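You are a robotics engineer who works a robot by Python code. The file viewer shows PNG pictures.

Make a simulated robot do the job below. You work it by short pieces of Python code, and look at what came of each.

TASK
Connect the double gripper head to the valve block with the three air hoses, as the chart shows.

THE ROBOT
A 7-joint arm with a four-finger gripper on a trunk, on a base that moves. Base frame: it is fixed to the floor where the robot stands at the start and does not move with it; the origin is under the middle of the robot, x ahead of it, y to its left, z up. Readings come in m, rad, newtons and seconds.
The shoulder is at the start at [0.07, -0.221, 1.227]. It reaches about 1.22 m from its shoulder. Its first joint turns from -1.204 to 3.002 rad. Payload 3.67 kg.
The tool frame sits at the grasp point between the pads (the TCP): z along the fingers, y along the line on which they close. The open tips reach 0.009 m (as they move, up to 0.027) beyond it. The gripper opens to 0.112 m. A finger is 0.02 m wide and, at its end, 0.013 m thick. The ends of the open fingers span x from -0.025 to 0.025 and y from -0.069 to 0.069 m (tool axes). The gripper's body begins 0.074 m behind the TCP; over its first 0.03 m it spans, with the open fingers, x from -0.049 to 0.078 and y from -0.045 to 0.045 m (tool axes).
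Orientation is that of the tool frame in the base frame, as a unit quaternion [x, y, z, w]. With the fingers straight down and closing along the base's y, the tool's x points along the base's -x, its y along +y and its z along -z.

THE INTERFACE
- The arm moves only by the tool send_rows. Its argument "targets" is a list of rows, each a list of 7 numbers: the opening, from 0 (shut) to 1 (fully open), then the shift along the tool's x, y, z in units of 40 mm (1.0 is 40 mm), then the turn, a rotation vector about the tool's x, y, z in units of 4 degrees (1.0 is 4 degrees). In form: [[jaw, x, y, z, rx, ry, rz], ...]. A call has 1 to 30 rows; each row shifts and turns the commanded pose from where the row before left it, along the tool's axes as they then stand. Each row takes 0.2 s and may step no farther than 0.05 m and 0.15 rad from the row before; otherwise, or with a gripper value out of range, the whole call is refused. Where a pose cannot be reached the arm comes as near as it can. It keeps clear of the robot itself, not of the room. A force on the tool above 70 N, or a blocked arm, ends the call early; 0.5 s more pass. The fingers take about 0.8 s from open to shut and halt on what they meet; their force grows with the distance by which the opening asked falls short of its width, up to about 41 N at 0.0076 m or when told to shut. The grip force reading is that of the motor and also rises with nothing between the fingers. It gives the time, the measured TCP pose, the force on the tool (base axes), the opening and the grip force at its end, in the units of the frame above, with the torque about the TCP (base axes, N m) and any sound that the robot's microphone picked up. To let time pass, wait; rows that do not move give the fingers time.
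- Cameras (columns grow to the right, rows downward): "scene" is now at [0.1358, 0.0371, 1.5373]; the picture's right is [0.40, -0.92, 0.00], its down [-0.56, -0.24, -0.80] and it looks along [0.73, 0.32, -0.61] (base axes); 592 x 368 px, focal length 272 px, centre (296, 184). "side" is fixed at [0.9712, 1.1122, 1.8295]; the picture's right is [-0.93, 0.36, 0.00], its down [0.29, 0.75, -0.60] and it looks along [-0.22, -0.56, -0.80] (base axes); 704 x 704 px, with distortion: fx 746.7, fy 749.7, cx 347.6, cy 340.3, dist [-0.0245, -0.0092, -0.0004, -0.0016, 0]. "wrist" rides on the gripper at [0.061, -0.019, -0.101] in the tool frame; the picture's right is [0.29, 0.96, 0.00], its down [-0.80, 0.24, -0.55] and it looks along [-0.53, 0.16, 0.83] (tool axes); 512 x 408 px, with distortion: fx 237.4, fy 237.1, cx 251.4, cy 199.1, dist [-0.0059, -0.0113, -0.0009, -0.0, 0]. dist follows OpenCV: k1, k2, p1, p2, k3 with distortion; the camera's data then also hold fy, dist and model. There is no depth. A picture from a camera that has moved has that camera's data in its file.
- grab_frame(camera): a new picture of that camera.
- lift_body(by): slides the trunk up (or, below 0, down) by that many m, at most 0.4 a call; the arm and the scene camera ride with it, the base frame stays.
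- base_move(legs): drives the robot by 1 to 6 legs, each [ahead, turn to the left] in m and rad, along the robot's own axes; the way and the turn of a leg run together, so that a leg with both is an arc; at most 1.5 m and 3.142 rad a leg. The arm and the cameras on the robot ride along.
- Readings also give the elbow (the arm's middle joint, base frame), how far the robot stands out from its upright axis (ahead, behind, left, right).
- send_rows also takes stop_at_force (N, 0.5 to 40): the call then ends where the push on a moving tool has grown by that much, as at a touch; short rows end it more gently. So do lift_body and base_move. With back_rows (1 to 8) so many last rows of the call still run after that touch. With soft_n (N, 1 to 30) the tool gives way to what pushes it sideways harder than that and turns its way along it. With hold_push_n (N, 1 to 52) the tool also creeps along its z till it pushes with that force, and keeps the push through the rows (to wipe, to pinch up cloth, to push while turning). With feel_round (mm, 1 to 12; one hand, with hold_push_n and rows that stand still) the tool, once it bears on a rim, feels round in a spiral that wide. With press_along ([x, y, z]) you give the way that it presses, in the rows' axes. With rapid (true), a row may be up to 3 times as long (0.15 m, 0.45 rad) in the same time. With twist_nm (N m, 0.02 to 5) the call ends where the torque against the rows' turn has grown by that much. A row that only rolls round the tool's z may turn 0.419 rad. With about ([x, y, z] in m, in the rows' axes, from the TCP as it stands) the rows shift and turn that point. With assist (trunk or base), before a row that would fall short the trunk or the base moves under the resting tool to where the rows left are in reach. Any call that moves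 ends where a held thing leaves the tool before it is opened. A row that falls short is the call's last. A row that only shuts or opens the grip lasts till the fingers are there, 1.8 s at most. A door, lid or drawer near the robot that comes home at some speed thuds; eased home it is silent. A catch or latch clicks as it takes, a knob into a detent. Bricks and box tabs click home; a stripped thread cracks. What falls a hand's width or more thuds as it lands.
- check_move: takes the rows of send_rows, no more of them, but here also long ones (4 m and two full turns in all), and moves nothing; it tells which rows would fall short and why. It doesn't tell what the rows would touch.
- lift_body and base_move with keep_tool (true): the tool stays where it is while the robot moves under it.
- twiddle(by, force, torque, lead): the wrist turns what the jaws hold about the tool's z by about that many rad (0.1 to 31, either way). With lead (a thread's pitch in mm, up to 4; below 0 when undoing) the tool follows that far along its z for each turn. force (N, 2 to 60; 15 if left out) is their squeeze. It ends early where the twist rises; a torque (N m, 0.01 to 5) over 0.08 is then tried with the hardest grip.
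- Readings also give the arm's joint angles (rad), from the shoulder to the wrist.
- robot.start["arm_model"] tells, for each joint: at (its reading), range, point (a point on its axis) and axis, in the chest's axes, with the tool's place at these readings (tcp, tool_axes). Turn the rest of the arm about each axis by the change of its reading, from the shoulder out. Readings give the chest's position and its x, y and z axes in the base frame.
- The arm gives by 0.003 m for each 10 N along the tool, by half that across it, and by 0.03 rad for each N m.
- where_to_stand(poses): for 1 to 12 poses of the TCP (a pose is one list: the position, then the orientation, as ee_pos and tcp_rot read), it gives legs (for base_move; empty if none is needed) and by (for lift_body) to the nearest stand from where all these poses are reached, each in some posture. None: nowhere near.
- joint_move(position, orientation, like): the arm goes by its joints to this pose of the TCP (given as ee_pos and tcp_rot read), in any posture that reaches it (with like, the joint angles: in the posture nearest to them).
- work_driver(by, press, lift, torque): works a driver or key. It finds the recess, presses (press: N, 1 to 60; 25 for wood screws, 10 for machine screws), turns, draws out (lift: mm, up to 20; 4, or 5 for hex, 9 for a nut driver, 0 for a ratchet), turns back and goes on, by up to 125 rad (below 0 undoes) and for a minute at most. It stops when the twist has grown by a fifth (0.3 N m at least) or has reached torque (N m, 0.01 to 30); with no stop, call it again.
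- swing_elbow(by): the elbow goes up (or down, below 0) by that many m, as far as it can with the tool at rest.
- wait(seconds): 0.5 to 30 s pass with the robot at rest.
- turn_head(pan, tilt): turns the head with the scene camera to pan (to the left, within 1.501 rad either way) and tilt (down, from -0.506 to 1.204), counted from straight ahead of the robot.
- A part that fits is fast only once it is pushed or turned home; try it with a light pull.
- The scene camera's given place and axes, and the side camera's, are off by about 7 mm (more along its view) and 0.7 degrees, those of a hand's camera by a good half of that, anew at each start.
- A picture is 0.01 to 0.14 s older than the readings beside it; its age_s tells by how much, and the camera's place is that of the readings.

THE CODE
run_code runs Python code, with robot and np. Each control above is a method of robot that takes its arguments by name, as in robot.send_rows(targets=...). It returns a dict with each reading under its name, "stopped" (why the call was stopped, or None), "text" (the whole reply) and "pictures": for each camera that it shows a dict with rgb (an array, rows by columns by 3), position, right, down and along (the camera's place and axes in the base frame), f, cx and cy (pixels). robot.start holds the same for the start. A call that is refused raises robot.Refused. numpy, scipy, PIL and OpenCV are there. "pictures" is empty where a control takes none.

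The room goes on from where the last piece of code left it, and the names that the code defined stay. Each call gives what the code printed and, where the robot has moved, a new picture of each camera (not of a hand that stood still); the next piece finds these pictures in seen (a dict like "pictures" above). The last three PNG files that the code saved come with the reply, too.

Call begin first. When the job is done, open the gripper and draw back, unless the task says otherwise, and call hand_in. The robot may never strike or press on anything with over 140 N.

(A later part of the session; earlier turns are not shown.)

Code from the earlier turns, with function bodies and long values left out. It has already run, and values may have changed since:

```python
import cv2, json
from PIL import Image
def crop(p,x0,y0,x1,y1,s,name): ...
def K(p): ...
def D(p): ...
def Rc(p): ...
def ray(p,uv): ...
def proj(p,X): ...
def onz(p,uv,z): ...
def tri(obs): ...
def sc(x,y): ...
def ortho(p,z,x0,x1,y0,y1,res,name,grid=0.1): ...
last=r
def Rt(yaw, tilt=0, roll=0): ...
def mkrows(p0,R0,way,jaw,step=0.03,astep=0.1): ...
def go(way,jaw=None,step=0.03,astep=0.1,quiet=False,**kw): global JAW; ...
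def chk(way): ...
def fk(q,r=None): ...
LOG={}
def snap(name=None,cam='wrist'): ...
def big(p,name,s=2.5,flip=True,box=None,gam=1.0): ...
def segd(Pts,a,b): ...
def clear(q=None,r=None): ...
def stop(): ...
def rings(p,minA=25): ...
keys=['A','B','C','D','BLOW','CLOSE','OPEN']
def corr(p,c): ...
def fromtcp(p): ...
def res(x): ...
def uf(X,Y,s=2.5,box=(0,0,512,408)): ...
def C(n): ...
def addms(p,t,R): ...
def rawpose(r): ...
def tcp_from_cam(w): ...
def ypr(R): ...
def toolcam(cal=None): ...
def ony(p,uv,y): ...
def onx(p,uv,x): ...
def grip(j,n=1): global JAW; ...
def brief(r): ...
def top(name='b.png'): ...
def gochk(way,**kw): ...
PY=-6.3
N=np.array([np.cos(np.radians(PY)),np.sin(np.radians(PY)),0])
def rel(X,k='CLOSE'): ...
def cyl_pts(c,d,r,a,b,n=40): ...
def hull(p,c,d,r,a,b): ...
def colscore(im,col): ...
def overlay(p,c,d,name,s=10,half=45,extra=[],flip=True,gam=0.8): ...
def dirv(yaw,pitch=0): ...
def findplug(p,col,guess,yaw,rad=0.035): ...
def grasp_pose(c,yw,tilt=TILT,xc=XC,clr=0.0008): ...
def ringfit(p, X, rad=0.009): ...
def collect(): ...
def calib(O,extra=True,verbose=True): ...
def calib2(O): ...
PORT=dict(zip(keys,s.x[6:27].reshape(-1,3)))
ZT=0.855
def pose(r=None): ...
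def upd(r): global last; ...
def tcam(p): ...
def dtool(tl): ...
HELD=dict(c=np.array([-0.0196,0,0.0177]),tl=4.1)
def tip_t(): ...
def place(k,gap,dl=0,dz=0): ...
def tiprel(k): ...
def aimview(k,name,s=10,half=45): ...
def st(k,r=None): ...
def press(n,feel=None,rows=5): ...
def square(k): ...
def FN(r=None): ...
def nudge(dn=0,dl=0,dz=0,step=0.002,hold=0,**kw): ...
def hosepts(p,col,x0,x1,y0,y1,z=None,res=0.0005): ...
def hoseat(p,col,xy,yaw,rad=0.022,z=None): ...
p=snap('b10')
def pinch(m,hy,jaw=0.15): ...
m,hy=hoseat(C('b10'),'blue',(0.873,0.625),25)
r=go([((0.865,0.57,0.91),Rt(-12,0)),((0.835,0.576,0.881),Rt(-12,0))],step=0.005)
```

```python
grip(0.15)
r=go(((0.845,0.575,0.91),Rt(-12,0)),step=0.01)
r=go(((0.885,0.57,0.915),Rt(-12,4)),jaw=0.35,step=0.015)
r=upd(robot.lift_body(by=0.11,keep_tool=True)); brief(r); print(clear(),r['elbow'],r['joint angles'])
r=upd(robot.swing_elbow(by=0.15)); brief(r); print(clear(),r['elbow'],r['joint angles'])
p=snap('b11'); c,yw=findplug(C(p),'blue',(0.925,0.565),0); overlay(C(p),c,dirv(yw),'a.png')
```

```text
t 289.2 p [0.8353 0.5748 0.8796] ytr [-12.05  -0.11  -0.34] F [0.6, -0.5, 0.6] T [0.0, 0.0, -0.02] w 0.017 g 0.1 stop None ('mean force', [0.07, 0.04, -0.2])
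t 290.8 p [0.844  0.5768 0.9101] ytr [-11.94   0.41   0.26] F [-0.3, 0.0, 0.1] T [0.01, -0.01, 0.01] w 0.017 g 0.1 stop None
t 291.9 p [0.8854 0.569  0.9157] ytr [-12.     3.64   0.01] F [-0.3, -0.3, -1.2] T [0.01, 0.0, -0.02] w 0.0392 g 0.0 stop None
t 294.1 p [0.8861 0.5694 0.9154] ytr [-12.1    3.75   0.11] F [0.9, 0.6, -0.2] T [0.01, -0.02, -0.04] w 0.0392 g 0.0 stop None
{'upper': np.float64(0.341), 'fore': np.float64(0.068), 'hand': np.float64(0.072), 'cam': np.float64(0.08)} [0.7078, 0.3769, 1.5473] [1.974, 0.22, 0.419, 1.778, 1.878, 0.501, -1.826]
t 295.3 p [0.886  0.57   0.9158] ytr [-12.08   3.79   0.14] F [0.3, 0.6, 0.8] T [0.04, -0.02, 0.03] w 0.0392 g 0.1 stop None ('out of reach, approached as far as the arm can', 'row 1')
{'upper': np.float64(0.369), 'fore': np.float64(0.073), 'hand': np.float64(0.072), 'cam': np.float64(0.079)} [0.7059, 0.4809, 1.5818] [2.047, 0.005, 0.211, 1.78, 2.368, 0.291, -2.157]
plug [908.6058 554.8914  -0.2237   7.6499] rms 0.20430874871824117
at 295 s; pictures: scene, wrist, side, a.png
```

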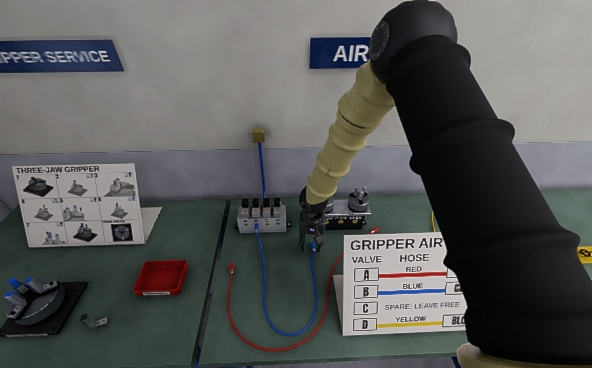

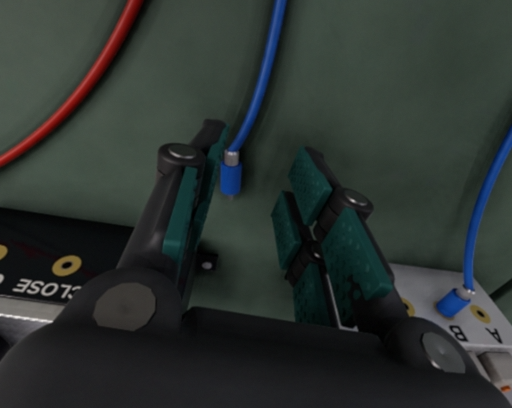

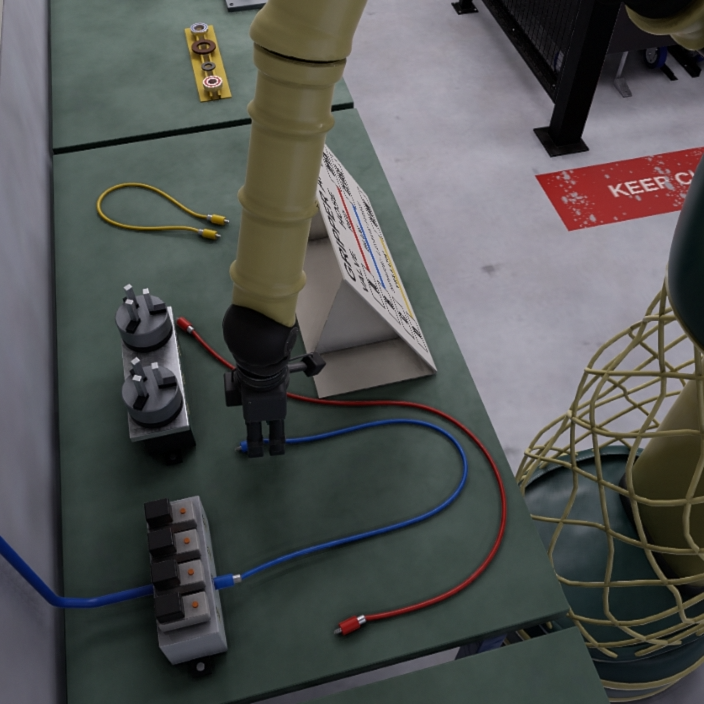

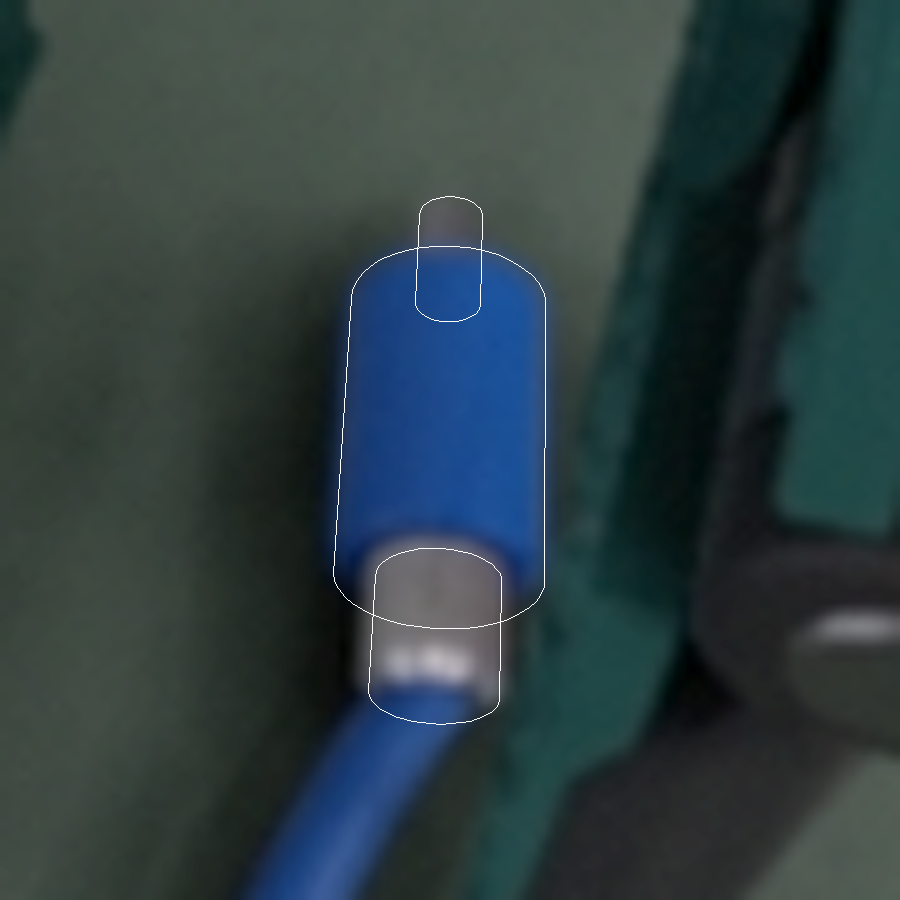

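```python
def pick(col,c,yw,jaw=0.3,xc=-0.0215,name='a.png',dlat=0):
    global HELD
    gp,gR,ct=grasp_pose(c,yw,xc=xc); gp=gp+dlat*dirv(yw+90)
    go((gp+[0,0,0.018],gR),jaw=jaw,step=0.015)
    p=snap(); c,yw2=findplug(C(p),col,c,yw); a=overlay(C(p),c,dirv(yw2),None,s=6,half=45)
    gp,gR,ct=grasp_pose(c,yw,xc=xc); gp=gp+dlat*dirv(yw+90)
    r=go((gp,gR),step=0.003,stop_at_force=3); p0=snap()
    grip(0.0); p1=snap()
    t,R=pose(); t0,R0=tcp_from_cam(p0); ct=R.T@(c-(t+t0)/2); print('in hand',ct); ct[1]=0
    HELD=dict(c=ct,tl=ypr(R)[1])
    go((t+[0,0,0.04],gR),step=0.01); p2=snap('held')
    b=overlay(tcam(p0),ct,dtool(HELD['tl']),None,s=6,half=45,gam=0.6)
    d=overlay(tcam(p2),ct,dtool(HELD['tl']),None,s=6,half=45,gam=0.6)
    Image.fromarray(np.hstack([a,b,d])).save(name); print(HELD,clear())
pick('blue',c,-3,jaw=0.32)
```

```text
t 296.6 p [0.8839 0.5556 0.8982] ytr [-3.19  3.97 -0.17] F [0.6, 0.1, 0.4] T [0.0, 0.02, -0.02] w 0.036 g 0.0 stop None
plug [907.6534 555.5338  -0.5393   7.6306] rms 0.2394633377957129
t 298.8 p [0.8875 0.5552 0.8788] ytr [-3.18  3.85 -0.27] F [-0.1, 0.6, 1.1] T [0.03, 0.03, -0.04] w 0.0361 g 0.1 stop stopped in row 7: the force on the tool changed by as much as was asked; the commanded pose now lies on the row's line, as far along as the tool got
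t 299.4 p [0.8867 0.5558 0.8792] ytr [-2.65  3.89 -0.23] F [0.1, -1.1, 0.3] T [0.0, -0.04, -0.02] w 0.0152 g 41.1 stop None ('mean force', [-0.07, 0.07, 1.02])
in hand [-0.0194  0.001   0.0178]
t 300.9 p [0.8873 0.557  0.92  ] ytr [-3.23  4.07  0.25] F [0.5, -0.7, -0.2] T [0.01, -0.01, 0.0] w 0.0152 g 40.6 stop None
{'c': array([-0.0194,  0.    ,  0.0178]), 'tl': np.float64(3.89)} {'upper': np.float64(0.369), 'fore': np.float64(0.069), 'hand': np.float64(0.066), 'cam': np.float64(0.073)}
at 301 s; pictures: scene, wrist, side, a.png
```

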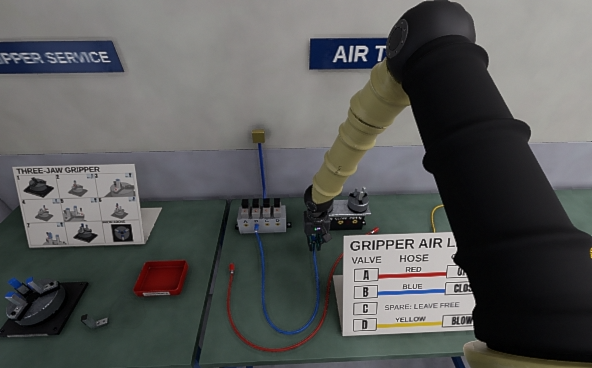

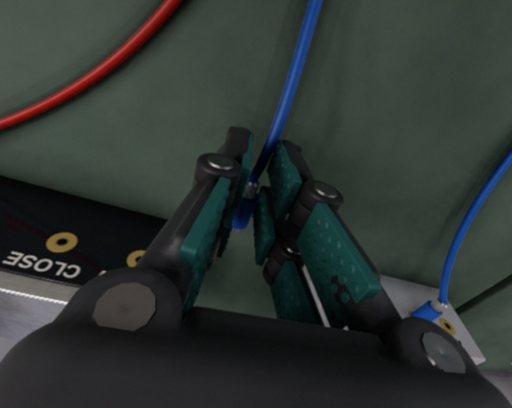

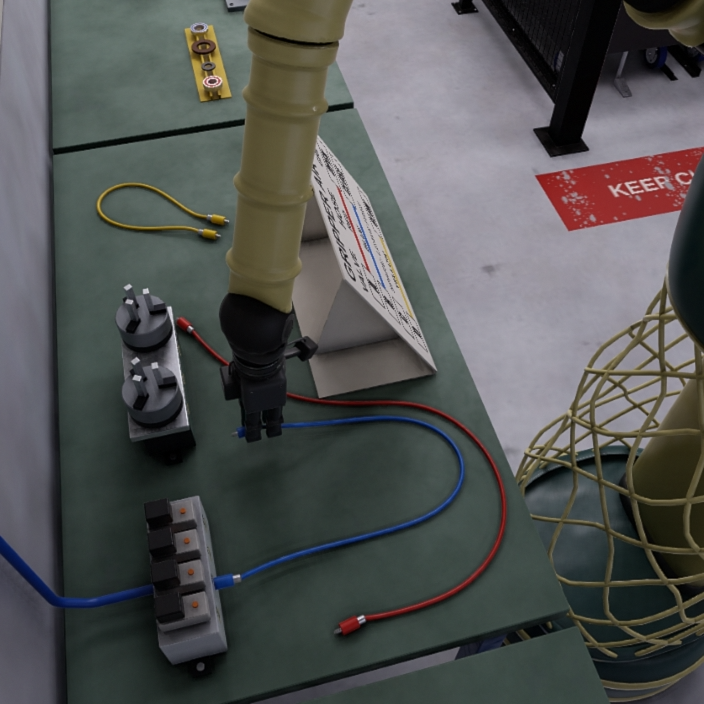

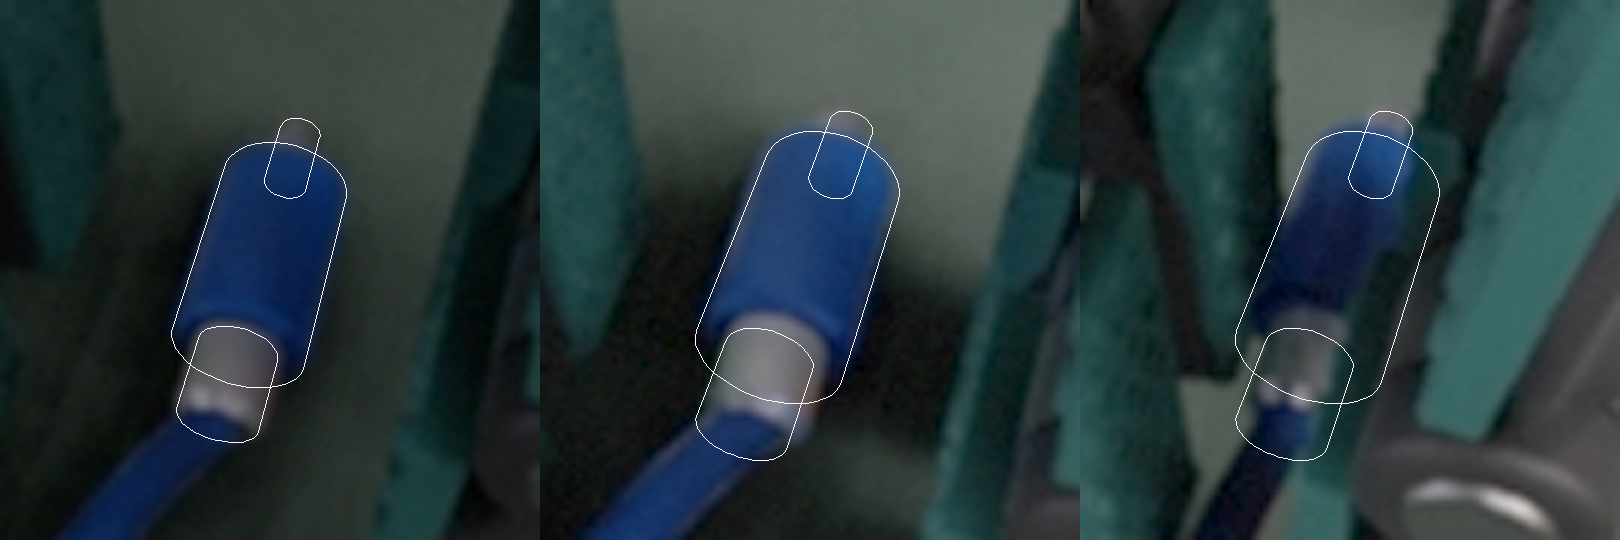

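```python
HELD['c']=np.array([-0.020,0,0.0178]); HELD['tl']=4.0
r=gochk([place('CLOSE',0.035,0,0.001)],step=0.012); a=aimview('CLOSE',None,half=70,s=6); print(clear())
r=go([place('CLOSE',0.012,0,0.001)],step=0.008); b=aimview('CLOSE',None,half=70,s=6); print(clear())
Image.fromarray(np.hstack([a,b])).save('a.png')
crop(snap(cam='side'),140,320,260,420,9,'b.png')
```

```text
t 303.3 p [0.8961 0.4441 0.9197] ytr [-6.34  3.69 -0.32] F [0.3, -0.3, 0.0] T [-0.01, -0.03, 0.0] w 0.0152 g 40.7 stop None
  seen CLOSE offset mm [-0.    1.16  0.82]
  tip rel mm [-35.17  -0.15  -0.43]
{'upper': np.float64(0.364), 'fore': np.float64(0.081), 'hand': np.float64(0.079), 'cam': np.float64(0.089)}
t 304.1 p [0.9195 0.4403 0.9213] ytr [-6.39  4.15  0.08] F [-1.0, -0.1, -1.9] T [-0.02, 0.05, 0.01] w 0.0152 g 41.2 stop None
  seen OPEN offset mm [ 0.   -0.11  1.07]
  tip rel mm [-11.34  -1.24   1.58]
{'upper': np.float64(0.359), 'fore': np.float64(0.099), 'hand': np.float64(0.101), 'cam': np.float64(0.107)}
at 304 s; pictures: scene, wrist, side, a.png, b.png
```

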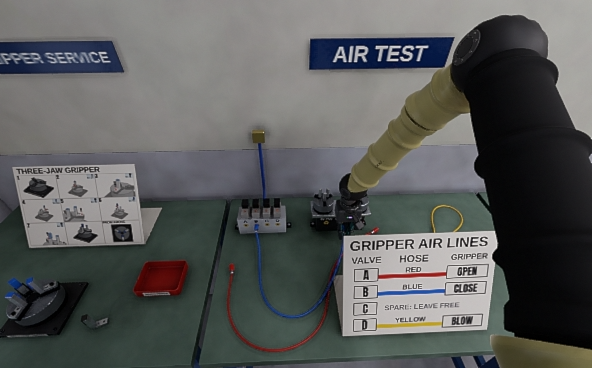

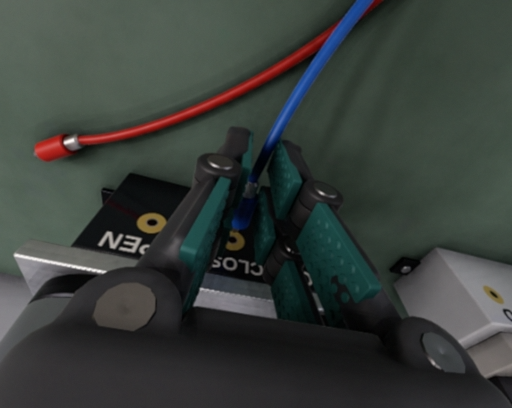

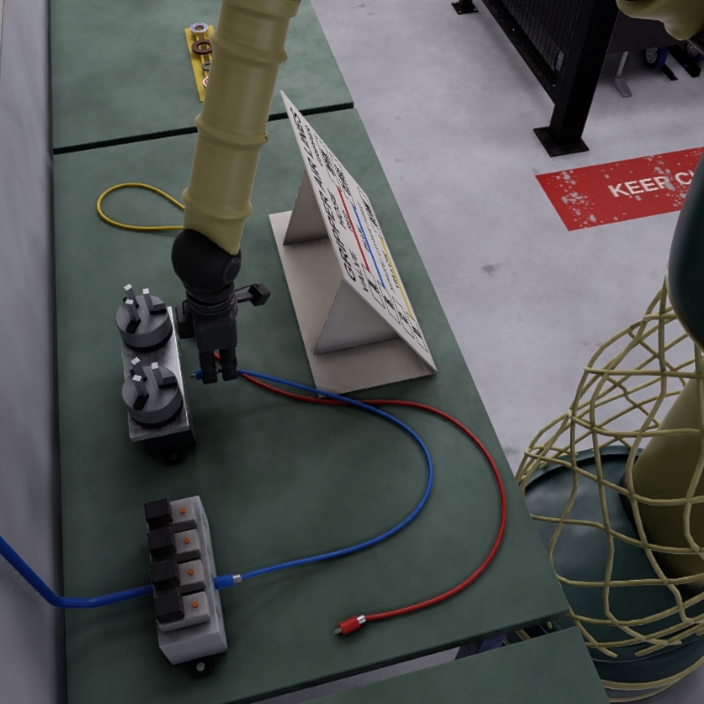

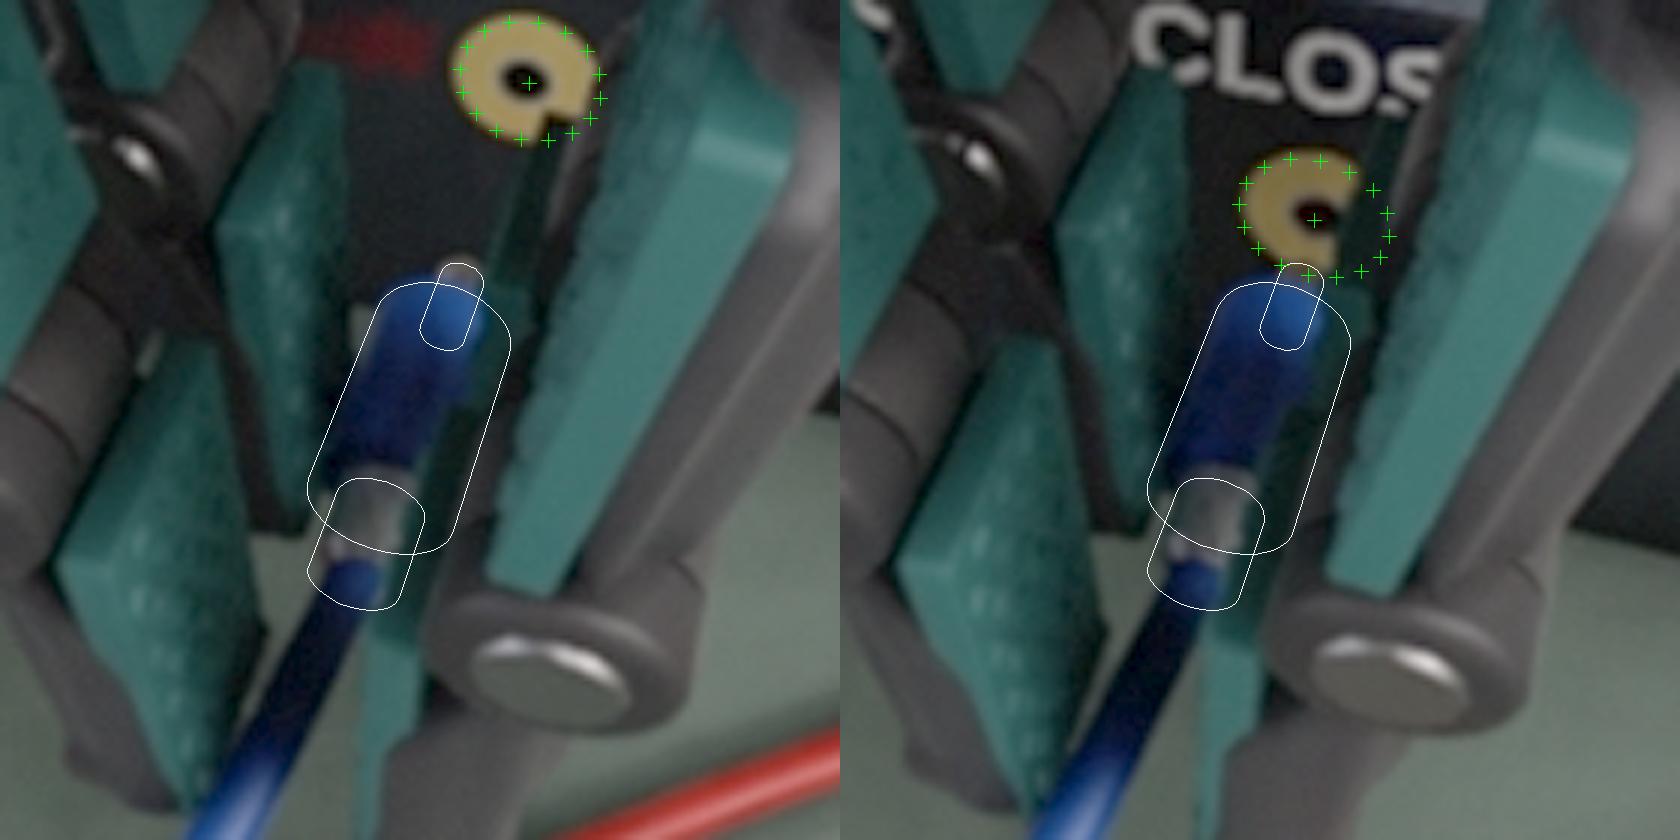

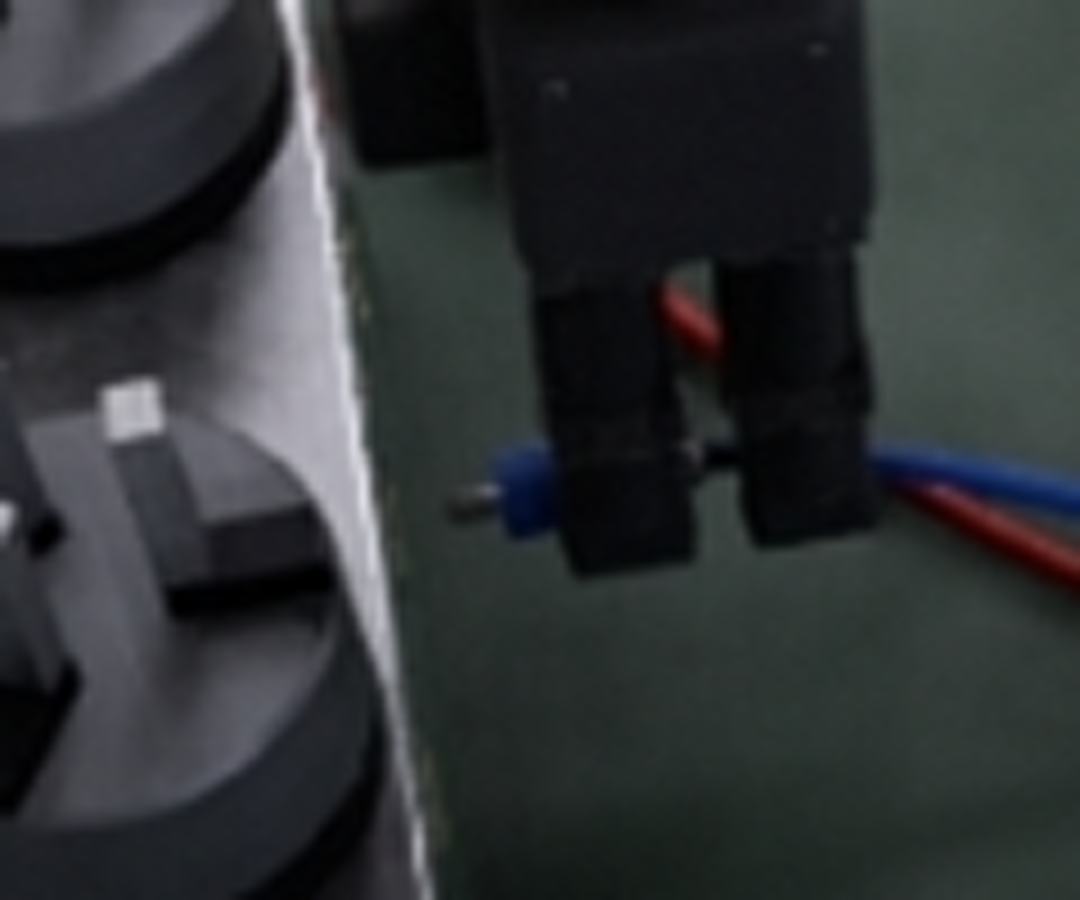

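```python
def relaim(k):
    p=snap(); q=C(p); t,R=tcp_from_cam(p); offs=[]
    for kk in keys:
        f=ringfit(q,PORT[kk])
        if f and abs(rel(PORT[kk],k)[1])<0.13:
            o,d=ray(q,f[0]); X=o+d*((PORT[kk]-o)@N)/(d@N); offs.append(rel(X,kk))
    e=rel(t+R@tip_t(),k)-(np.mean(offs,0) if offs else 0); print('  aim mm',np.round(e*1e3,2),len(offs)); return e
def heard(r): return r.get('heard')
def insert(k,maxn=16,fmax=24):
    for i in range(maxn):
        F=FN(); d=tiprel(k)[0]
        if F[0]<-fmax: print('force limit'); return False
        if F[0]<-7 and d<0.0003: print('on the rim?'); return False
        r=nudge(0.001,np.clip(F[1]*0.00012,-.0004,.0004) if abs(F[1])>1 else 0,np.clip(F[2]*0.00018,-.0004,.0004) if abs(F[2])>1 else 0,hold=3); st(k)
        if heard(r): return True
    return False
nudge(0.005,0.0006,0.0004,hold=2); e=relaim('CLOSE'); st('CLOSE')
nudge(0.002,-0.0005-e[1],0.0009-e[2],hold=2); e=relaim('CLOSE'); st('CLOSE')
ok=insert('CLOSE',22); relaim('CLOSE')
aimview('CLOSE','a.png');
crop(snap(cam='side'),140,320,260,420,9,'b.png')
```

```text
aim mm [-6.83 -0.45  1.95] 1
t 305.2 tip [-6.8 -0.5  2.3] F nlz [-0.2 -0.  -0.2] T [0.01, 0.03, 0.0] w 0.0152 stop 
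  aim mm [-6.09  0.44  3.01] 1
t 306.1 tip [-6.1  0.9  2.2] F nlz [-0.4 -0.2 -0.5] T [-0.01, 0.01, 0.01] w 0.0152 stop 
t 307.0 tip [-3.4  0.3  0.6] F nlz [ 0.  -1.  -0.2] T [0.0, 0.0, -0.07] w 0.0152 stop 
t 307.9 tip [-3.4  0.7  0.8] F nlz [-0.8 -2.  -1. ] T [-0.06, 0.08, -0.09] w 0.0152 stop 
t 308.8 tip [-3.1  0.2  1.1] F nlz [-2.1 -2.2  0.1] T [-0.06, 0.03, -0.14] w 0.0152 stop 
t 309.7 tip [-2.1 -0.   1.2] F nlz [-2.7 -0.1 -1.4] T [0.01, 0.15, -0.02] w 0.0152 stop 
t 310.6 tip [-1.1 -0.2  2.1] F nlz [-4.6  0.2  0.6] T [0.03, 0.08, 0.0] w 0.0152 stop 
t 311.5 tip [-0.9  0.6  1.3] F nlz [-5.9 -0.9 -0.8] T [0.0, 0.12, -0.04] w 0.0149 stop 
t 312.4 tip [-0.9  0.6  1.3] F nlz [-5.7 -0.8 -0.8] T [-0.07, 0.14, -0.06] w 0.0149 stop 
t 313.3 tip [0.4 0.3 0.8] F nlz [-6.9  0.2 -1.1] T [0.04, 0.23, 0.01] w 0.0149 stop 
t 314.2 tip [0.8 0.3 0.9] F nlz [-9.2  0.4  1.2] T [0.05, 0.13, -0.01] w 0.0149 stop 
t 315.1 tip [ 1.8 -1.5  0.3] F nlz [-10.5   0.3   1.9] T [0.02, 0.18, 0.05] w 0.0149 stop 
t 316.0 tip [0.2 2.3 1.3] F nlz [-10.8   0.3  -0.2] T [0.06, 0.24, -0.03] w 0.0149 stop 
on the rim?
  aim mm [ 0.22 -0.01  1.78] 1
  seen OPEN offset mm [-0.    2.34 -0.41]
  tip rel mm [0.22 2.31 1.34]
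at 316 s; pictures: scene, wrist, side, a.png, b.png
```

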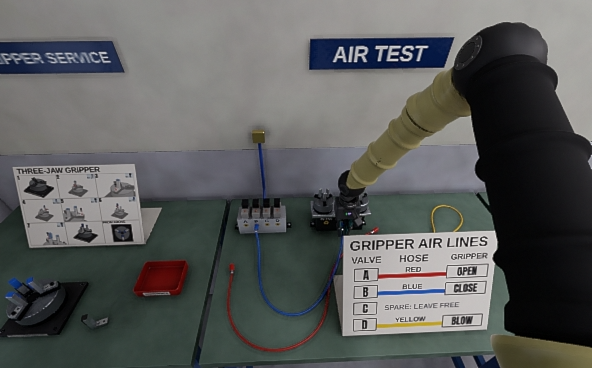

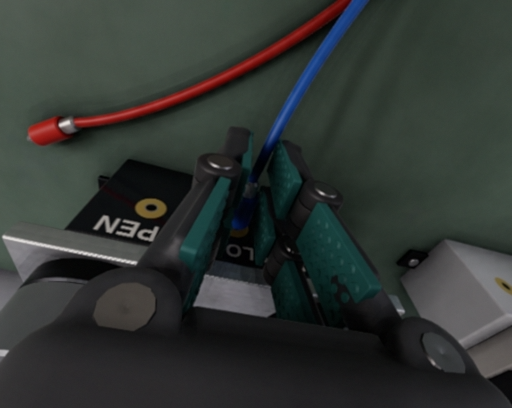

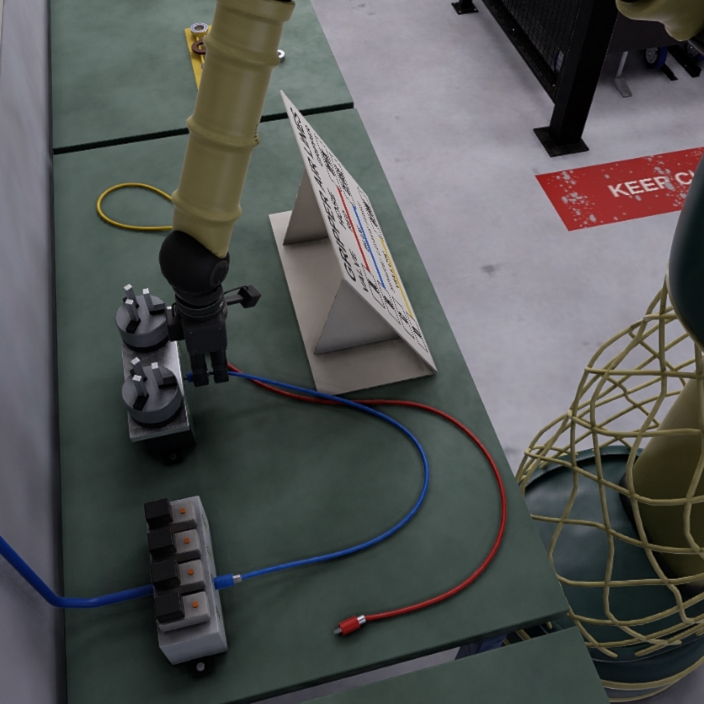

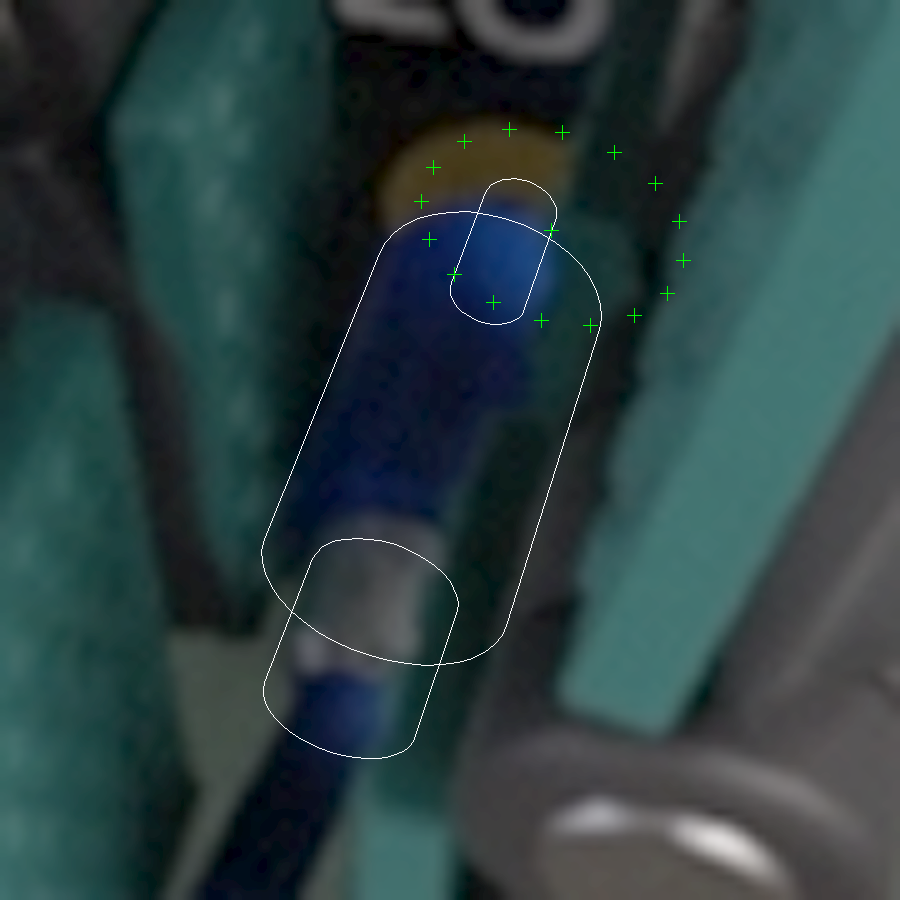

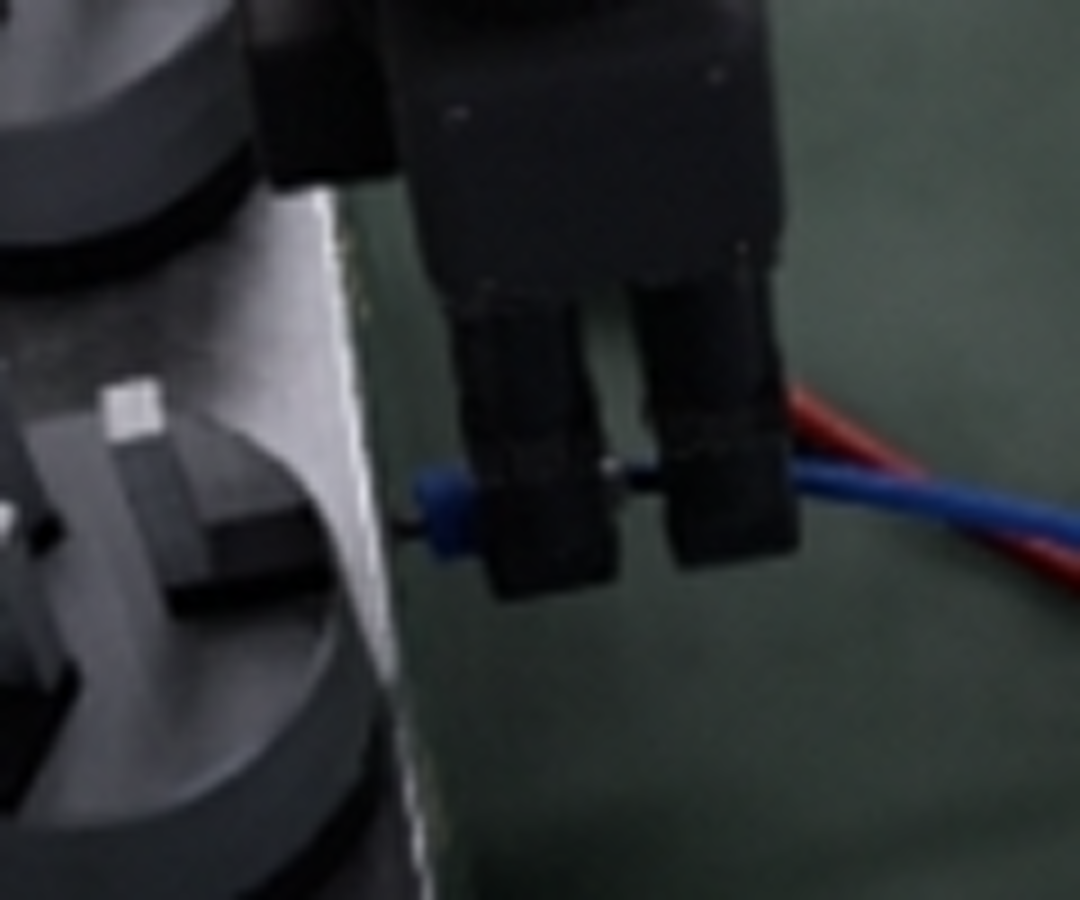

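```python
def insert(k,maxn=16,fmax=24,rim=-0.002):
    for i in range(maxn):
        F=FN(); d=tiprel(k)[0]
        if F[0]<-fmax: print('force limit'); return False
        if F[0]<-9 and d<rim: print('on the rim?'); return False
        r=nudge(0.001,np.clip(F[1]*0.00012,-.0004,.0004) if abs(F[1])>1 else 0,np.clip(F[2]*0.00018,-.0004,.0004) if abs(F[2])>1 else 0,hold=3); st(k)
        if heard(r): return True
    return False
def homepull(k):
    for i in range(5):
        if FN()[0]<-16: break
        nudge(0.001,hold=3); st(k)
    d0=tiprel(k)[0]
    for i in range(12):
        F=FN()
        if F[0]>4.5: print('holds'); return True
        if tiprel(k)[0]<d0-0.0045: print('comes out'); return False
        nudge(-0.002 if F[0]<-6 else -0.001,hold=3); st(k)
ok=insert('CLOSE')
if ok: ok2=homepull('CLOSE')
aimview('CLOSE','a.png');
crop(snap(cam='side'),140,320,260,420,9,'b.png')
```

```text
t 316.9 tip [0.6 2.4 1.4] F nlz [-12.7   0.2   1.5] T [-0.01, 0.23, -0.01] w 0.0149 stop 
t 317.8 tip [1.9 1.1 1.4] F nlz [-14.4   0.5   0.2] T [0.03, 0.33, 0.0] w 0.0149 stop 
t 318.7 tip [2.1 1.1 1.4] F nlz [-15.3   0.4   2.2] T [0.02, 0.25, 0.01] w 0.0149 stop 
t 319.6 tip [5.  0.5 2. ] F nlz [-11.6   0.8  -0. ] T [0.07, 0.25, 0.02] w 0.0149 stop  ('heard', 'snap')
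t 320.5 tip [7.2 0.7 2.1] F nlz [-12.1   1.3  -0.3] T [0.04, 0.24, 0.01] w 0.0149 stop 
t 321.4 tip [7.2 0.7 2.2] F nlz [-13.4   1.5  -0.1] T [0.08, 0.32, 0.07] w 0.0149 stop 
t 322.3 tip [6.6 0.9 1. ] F nlz [-16.4   1.6  -0.1] T [0.08, 0.34, 0.03] w 0.0149 stop 
t 323.2 tip [6.6 0.8 1. ] F nlz [-13.5   1.    0. ] T [0.05, 0.3, -0.01] w 0.0149 stop 
t 324.1 tip [5.4 0.5 0.6] F nlz [-5.4  0.3 -2.9] T [0.05, 0.21, -0.03] w 0.0149 stop 
t 325.0 tip [5.4 0.6 0.6] F nlz [-2.5  0.8 -3.4] T [0.03, 0.21, -0.01] w 0.0149 stop 
t 325.9 tip [5.2 1.3 1.3] F nlz [-0.8  0.4 -4.2] T [0.07, 0.19, 0.01] w 0.0149 stop 
t 326.8 tip [5.2 1.3 1.4] F nlz [ 1.7  1.4 -4.7] T [0.03, 0.17, 0.04] w 0.0149 stop 
t 327.7 tip [ 5.6 -0.5  0.6] F nlz [ 4.5  1.3 -2.3] T [0.08, 0.06, 0.02] w 0.0149 stop 
t 328.6 tip [ 5.6 -0.5  0.6] F nlz [ 7.1  1.1 -5. ] T [0.05, 0.06, 0.03] w 0.0149 stop 
holds
  seen OPEN offset mm [ 0.   -0.42 -0.85]
  tip rel mm [ 5.6  -0.46  0.56]
at 329 s; pictures: scene, wrist, side, a.png, b.png
```

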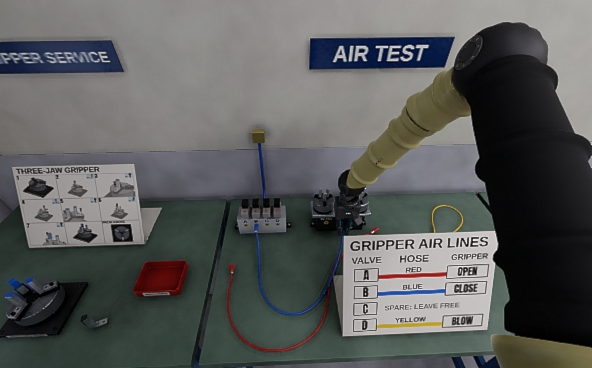

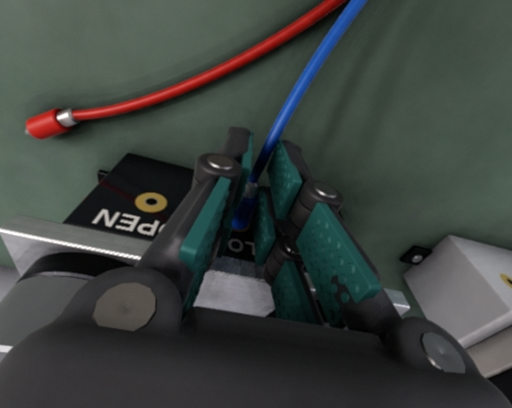

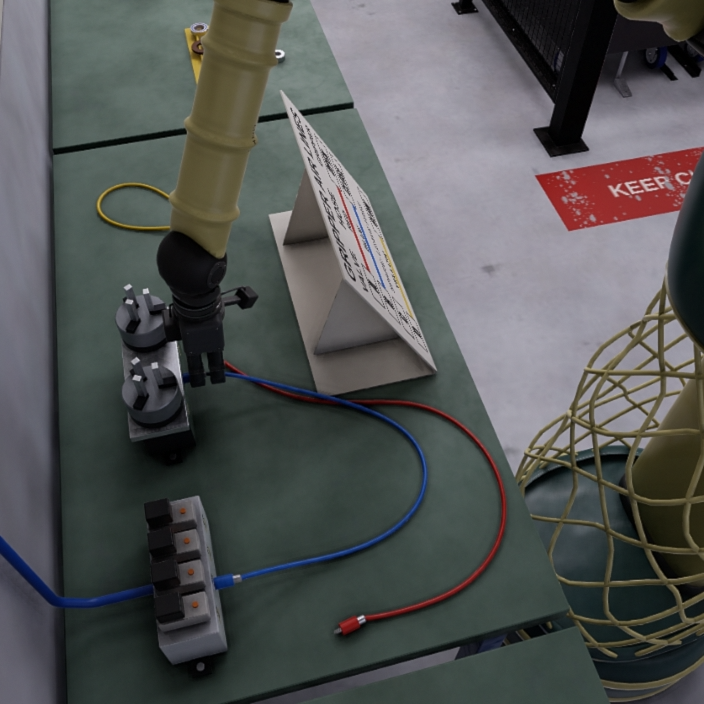

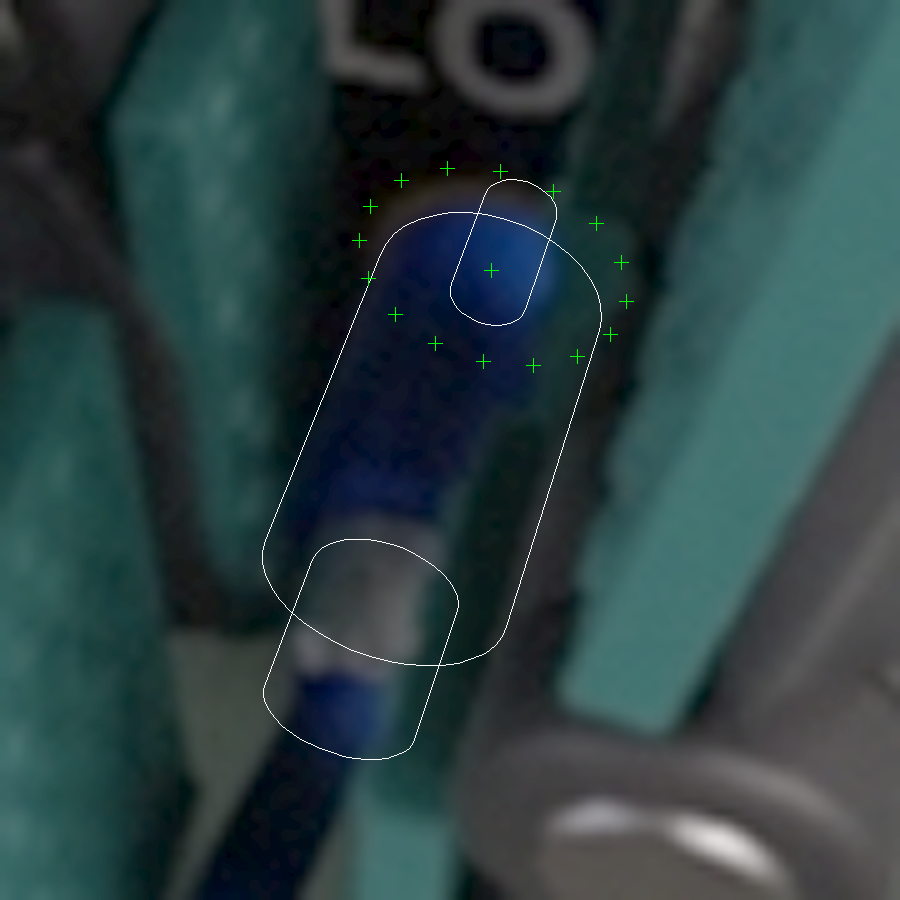

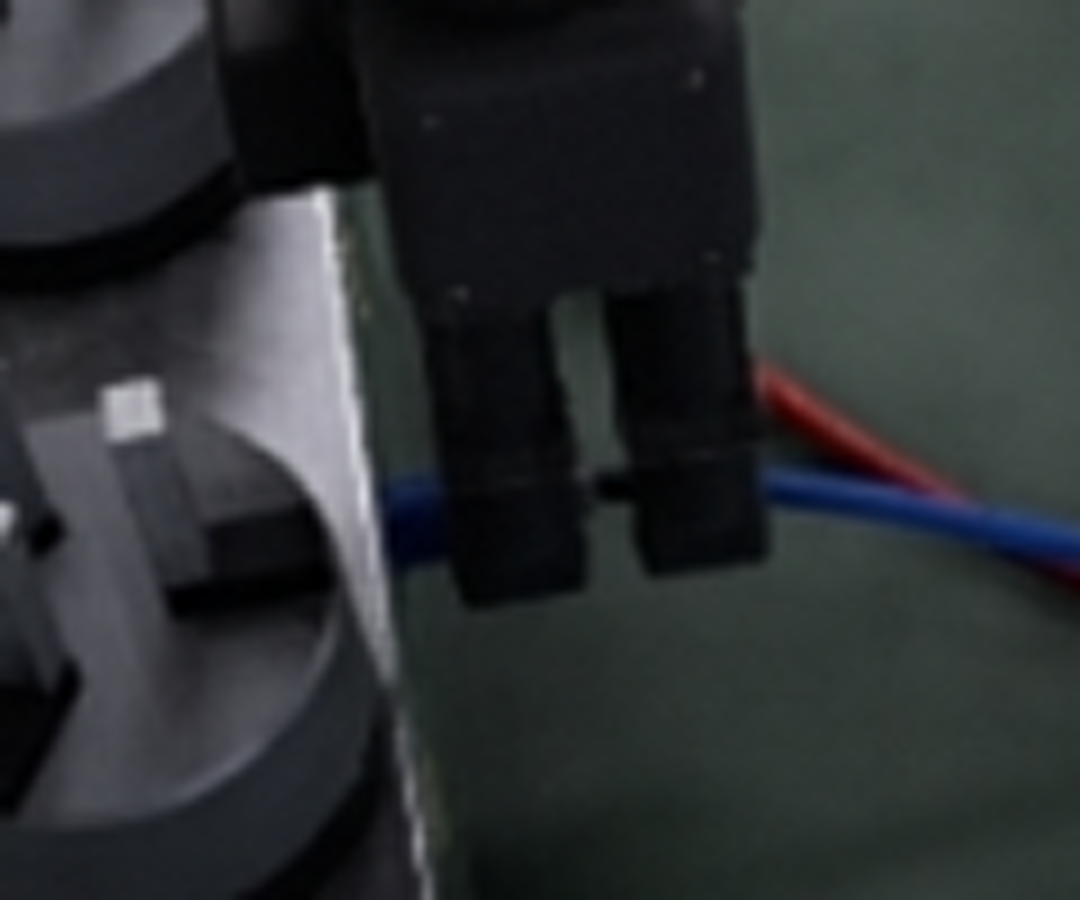

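```python
def release(k):
    F=FN(); nudge(np.clip(F[0]*0.0003,-.003,.003),0,np.clip(F[2]*0.0002,-.001,.001),hold=2); st(k)
    grip(0.22)
    nudge(-0.010,0,0.006,step=0.003)
    nudge(-0.012,0,0.03,step=0.008); brief(last)
release('CLOSE')
r=gochk([(np.array([0.90,0.47,1.10]),Rt(-6,0)),(np.array([0.80,0.62,1.25]),Rt(-50,0)),(np.array([0.66,0.72,1.40]),Rt(-93,0,-25))],jaw=0.14)
print(clear(),last['joint angles'])
p=snap('hand',cam='scene'); t,R=pose(); print(proj(p,t), R.T@(p['position']-t))
```

```text
t 329.5 tip [ 5.6 -0.5  0.6] F nlz [ 0.4  1.5 -1.3] T [0.03, 0.04, 0.06] w 0.0149 stop 
t 330.1 p [0.9371 0.4395 0.9212] ytr [-6.28  4.14  0.11] F [-0.1, 0.5, 0.2] T [0.01, 0.01, 0.01] w 0.0245 g 0.3 stop None ('mean force', [-0.33, 0.88, -0.12])
t 332.6 p [0.9134 0.443  0.957 ] ytr [-6.24  4.14  0.18] F [0.8, 0.3, 0.9] T [-0.02, 0.01, 0.0] w 0.0245 g 0.0 stop None
t 337.5 p [0.6602 0.7171 1.3966] ytr [-92.7   -0.04 -24.98] F [-0.5, -0.5, -1.1] T [0.01, 0.02, 0.0] w 0.0155 g 0.1 stop None
  off by 0.0045 m 0.3 deg
{'upper': np.float64(0.478), 'fore': np.float64(0.457), 'hand': np.float64(0.338), 'cam': np.float64(0.423)} [2.433, 0.426, 1.052, 1.991, 2.686, 1.408, -0.454]
[259.0005 182.5707] [-0.0217 -0.4341 -0.1121]
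at 337 s; pictures: scene, wrist, side
```

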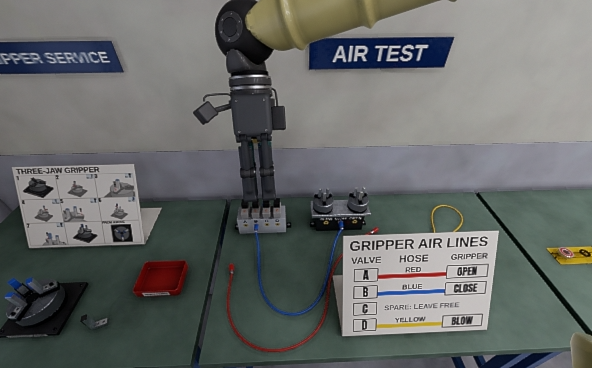

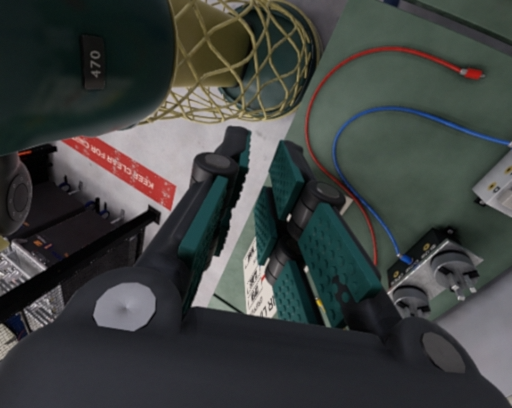

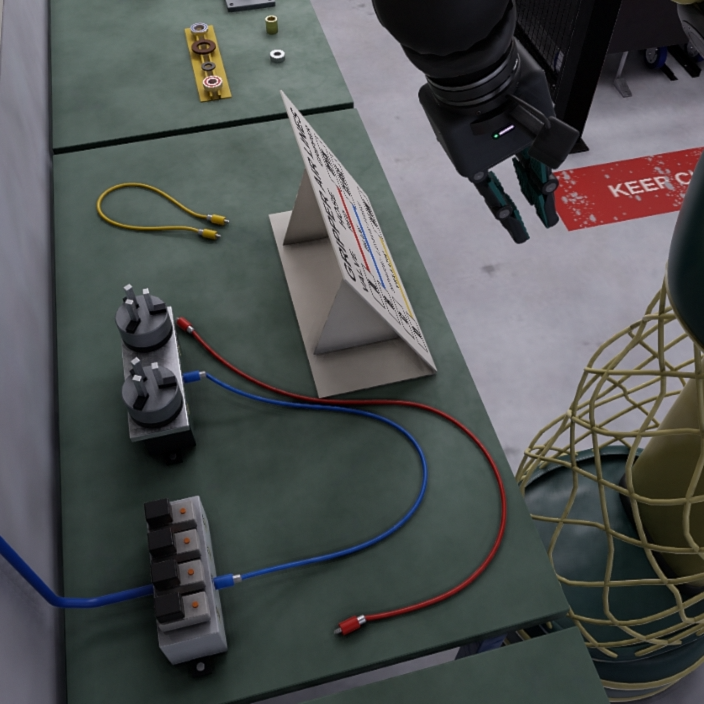

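```python
p=LOG['hand']; t,R=pose(); res=0.00025
xs=np.arange(0.10,-0.08,-res); zs=np.arange(-0.19,0.04,res); ZZ,XX=np.meshgrid(zs,xs,indexing='ij')
pts=t+np.stack([XX,np.full_like(XX,-0.02),ZZ],-1).reshape(-1,3)@R.T
uv=proj(p,pts).reshape(XX.shape+(2,)).astype(np.float32)
im=cv2.remap(np.ascontiguousarray(p['rgb']).astype(np.uint8),uv[...,0],uv[...,1],cv2.INTER_CUBIC)
for x in np.arange(-0.08,0.1,0.02):
    c_=int(round((0.10-x)/res))-1; im[::5,c_]=255; cv2.putText(im,'%.2f'%x,(c_+2,12),0,0.4,(255,255,0))
for z in np.arange(-0.18,0.04,0.02):
    r_=int(round((z+0.19)/res)); im[r_,::5]=255; cv2.putText(im,'%.2f'%z,(2,r_-2),0,0.4,(255,255,0))
Image.fromarray(im).save('a.png'); top();
```

```text
at 337 s; pictures: a.png, b.png
```

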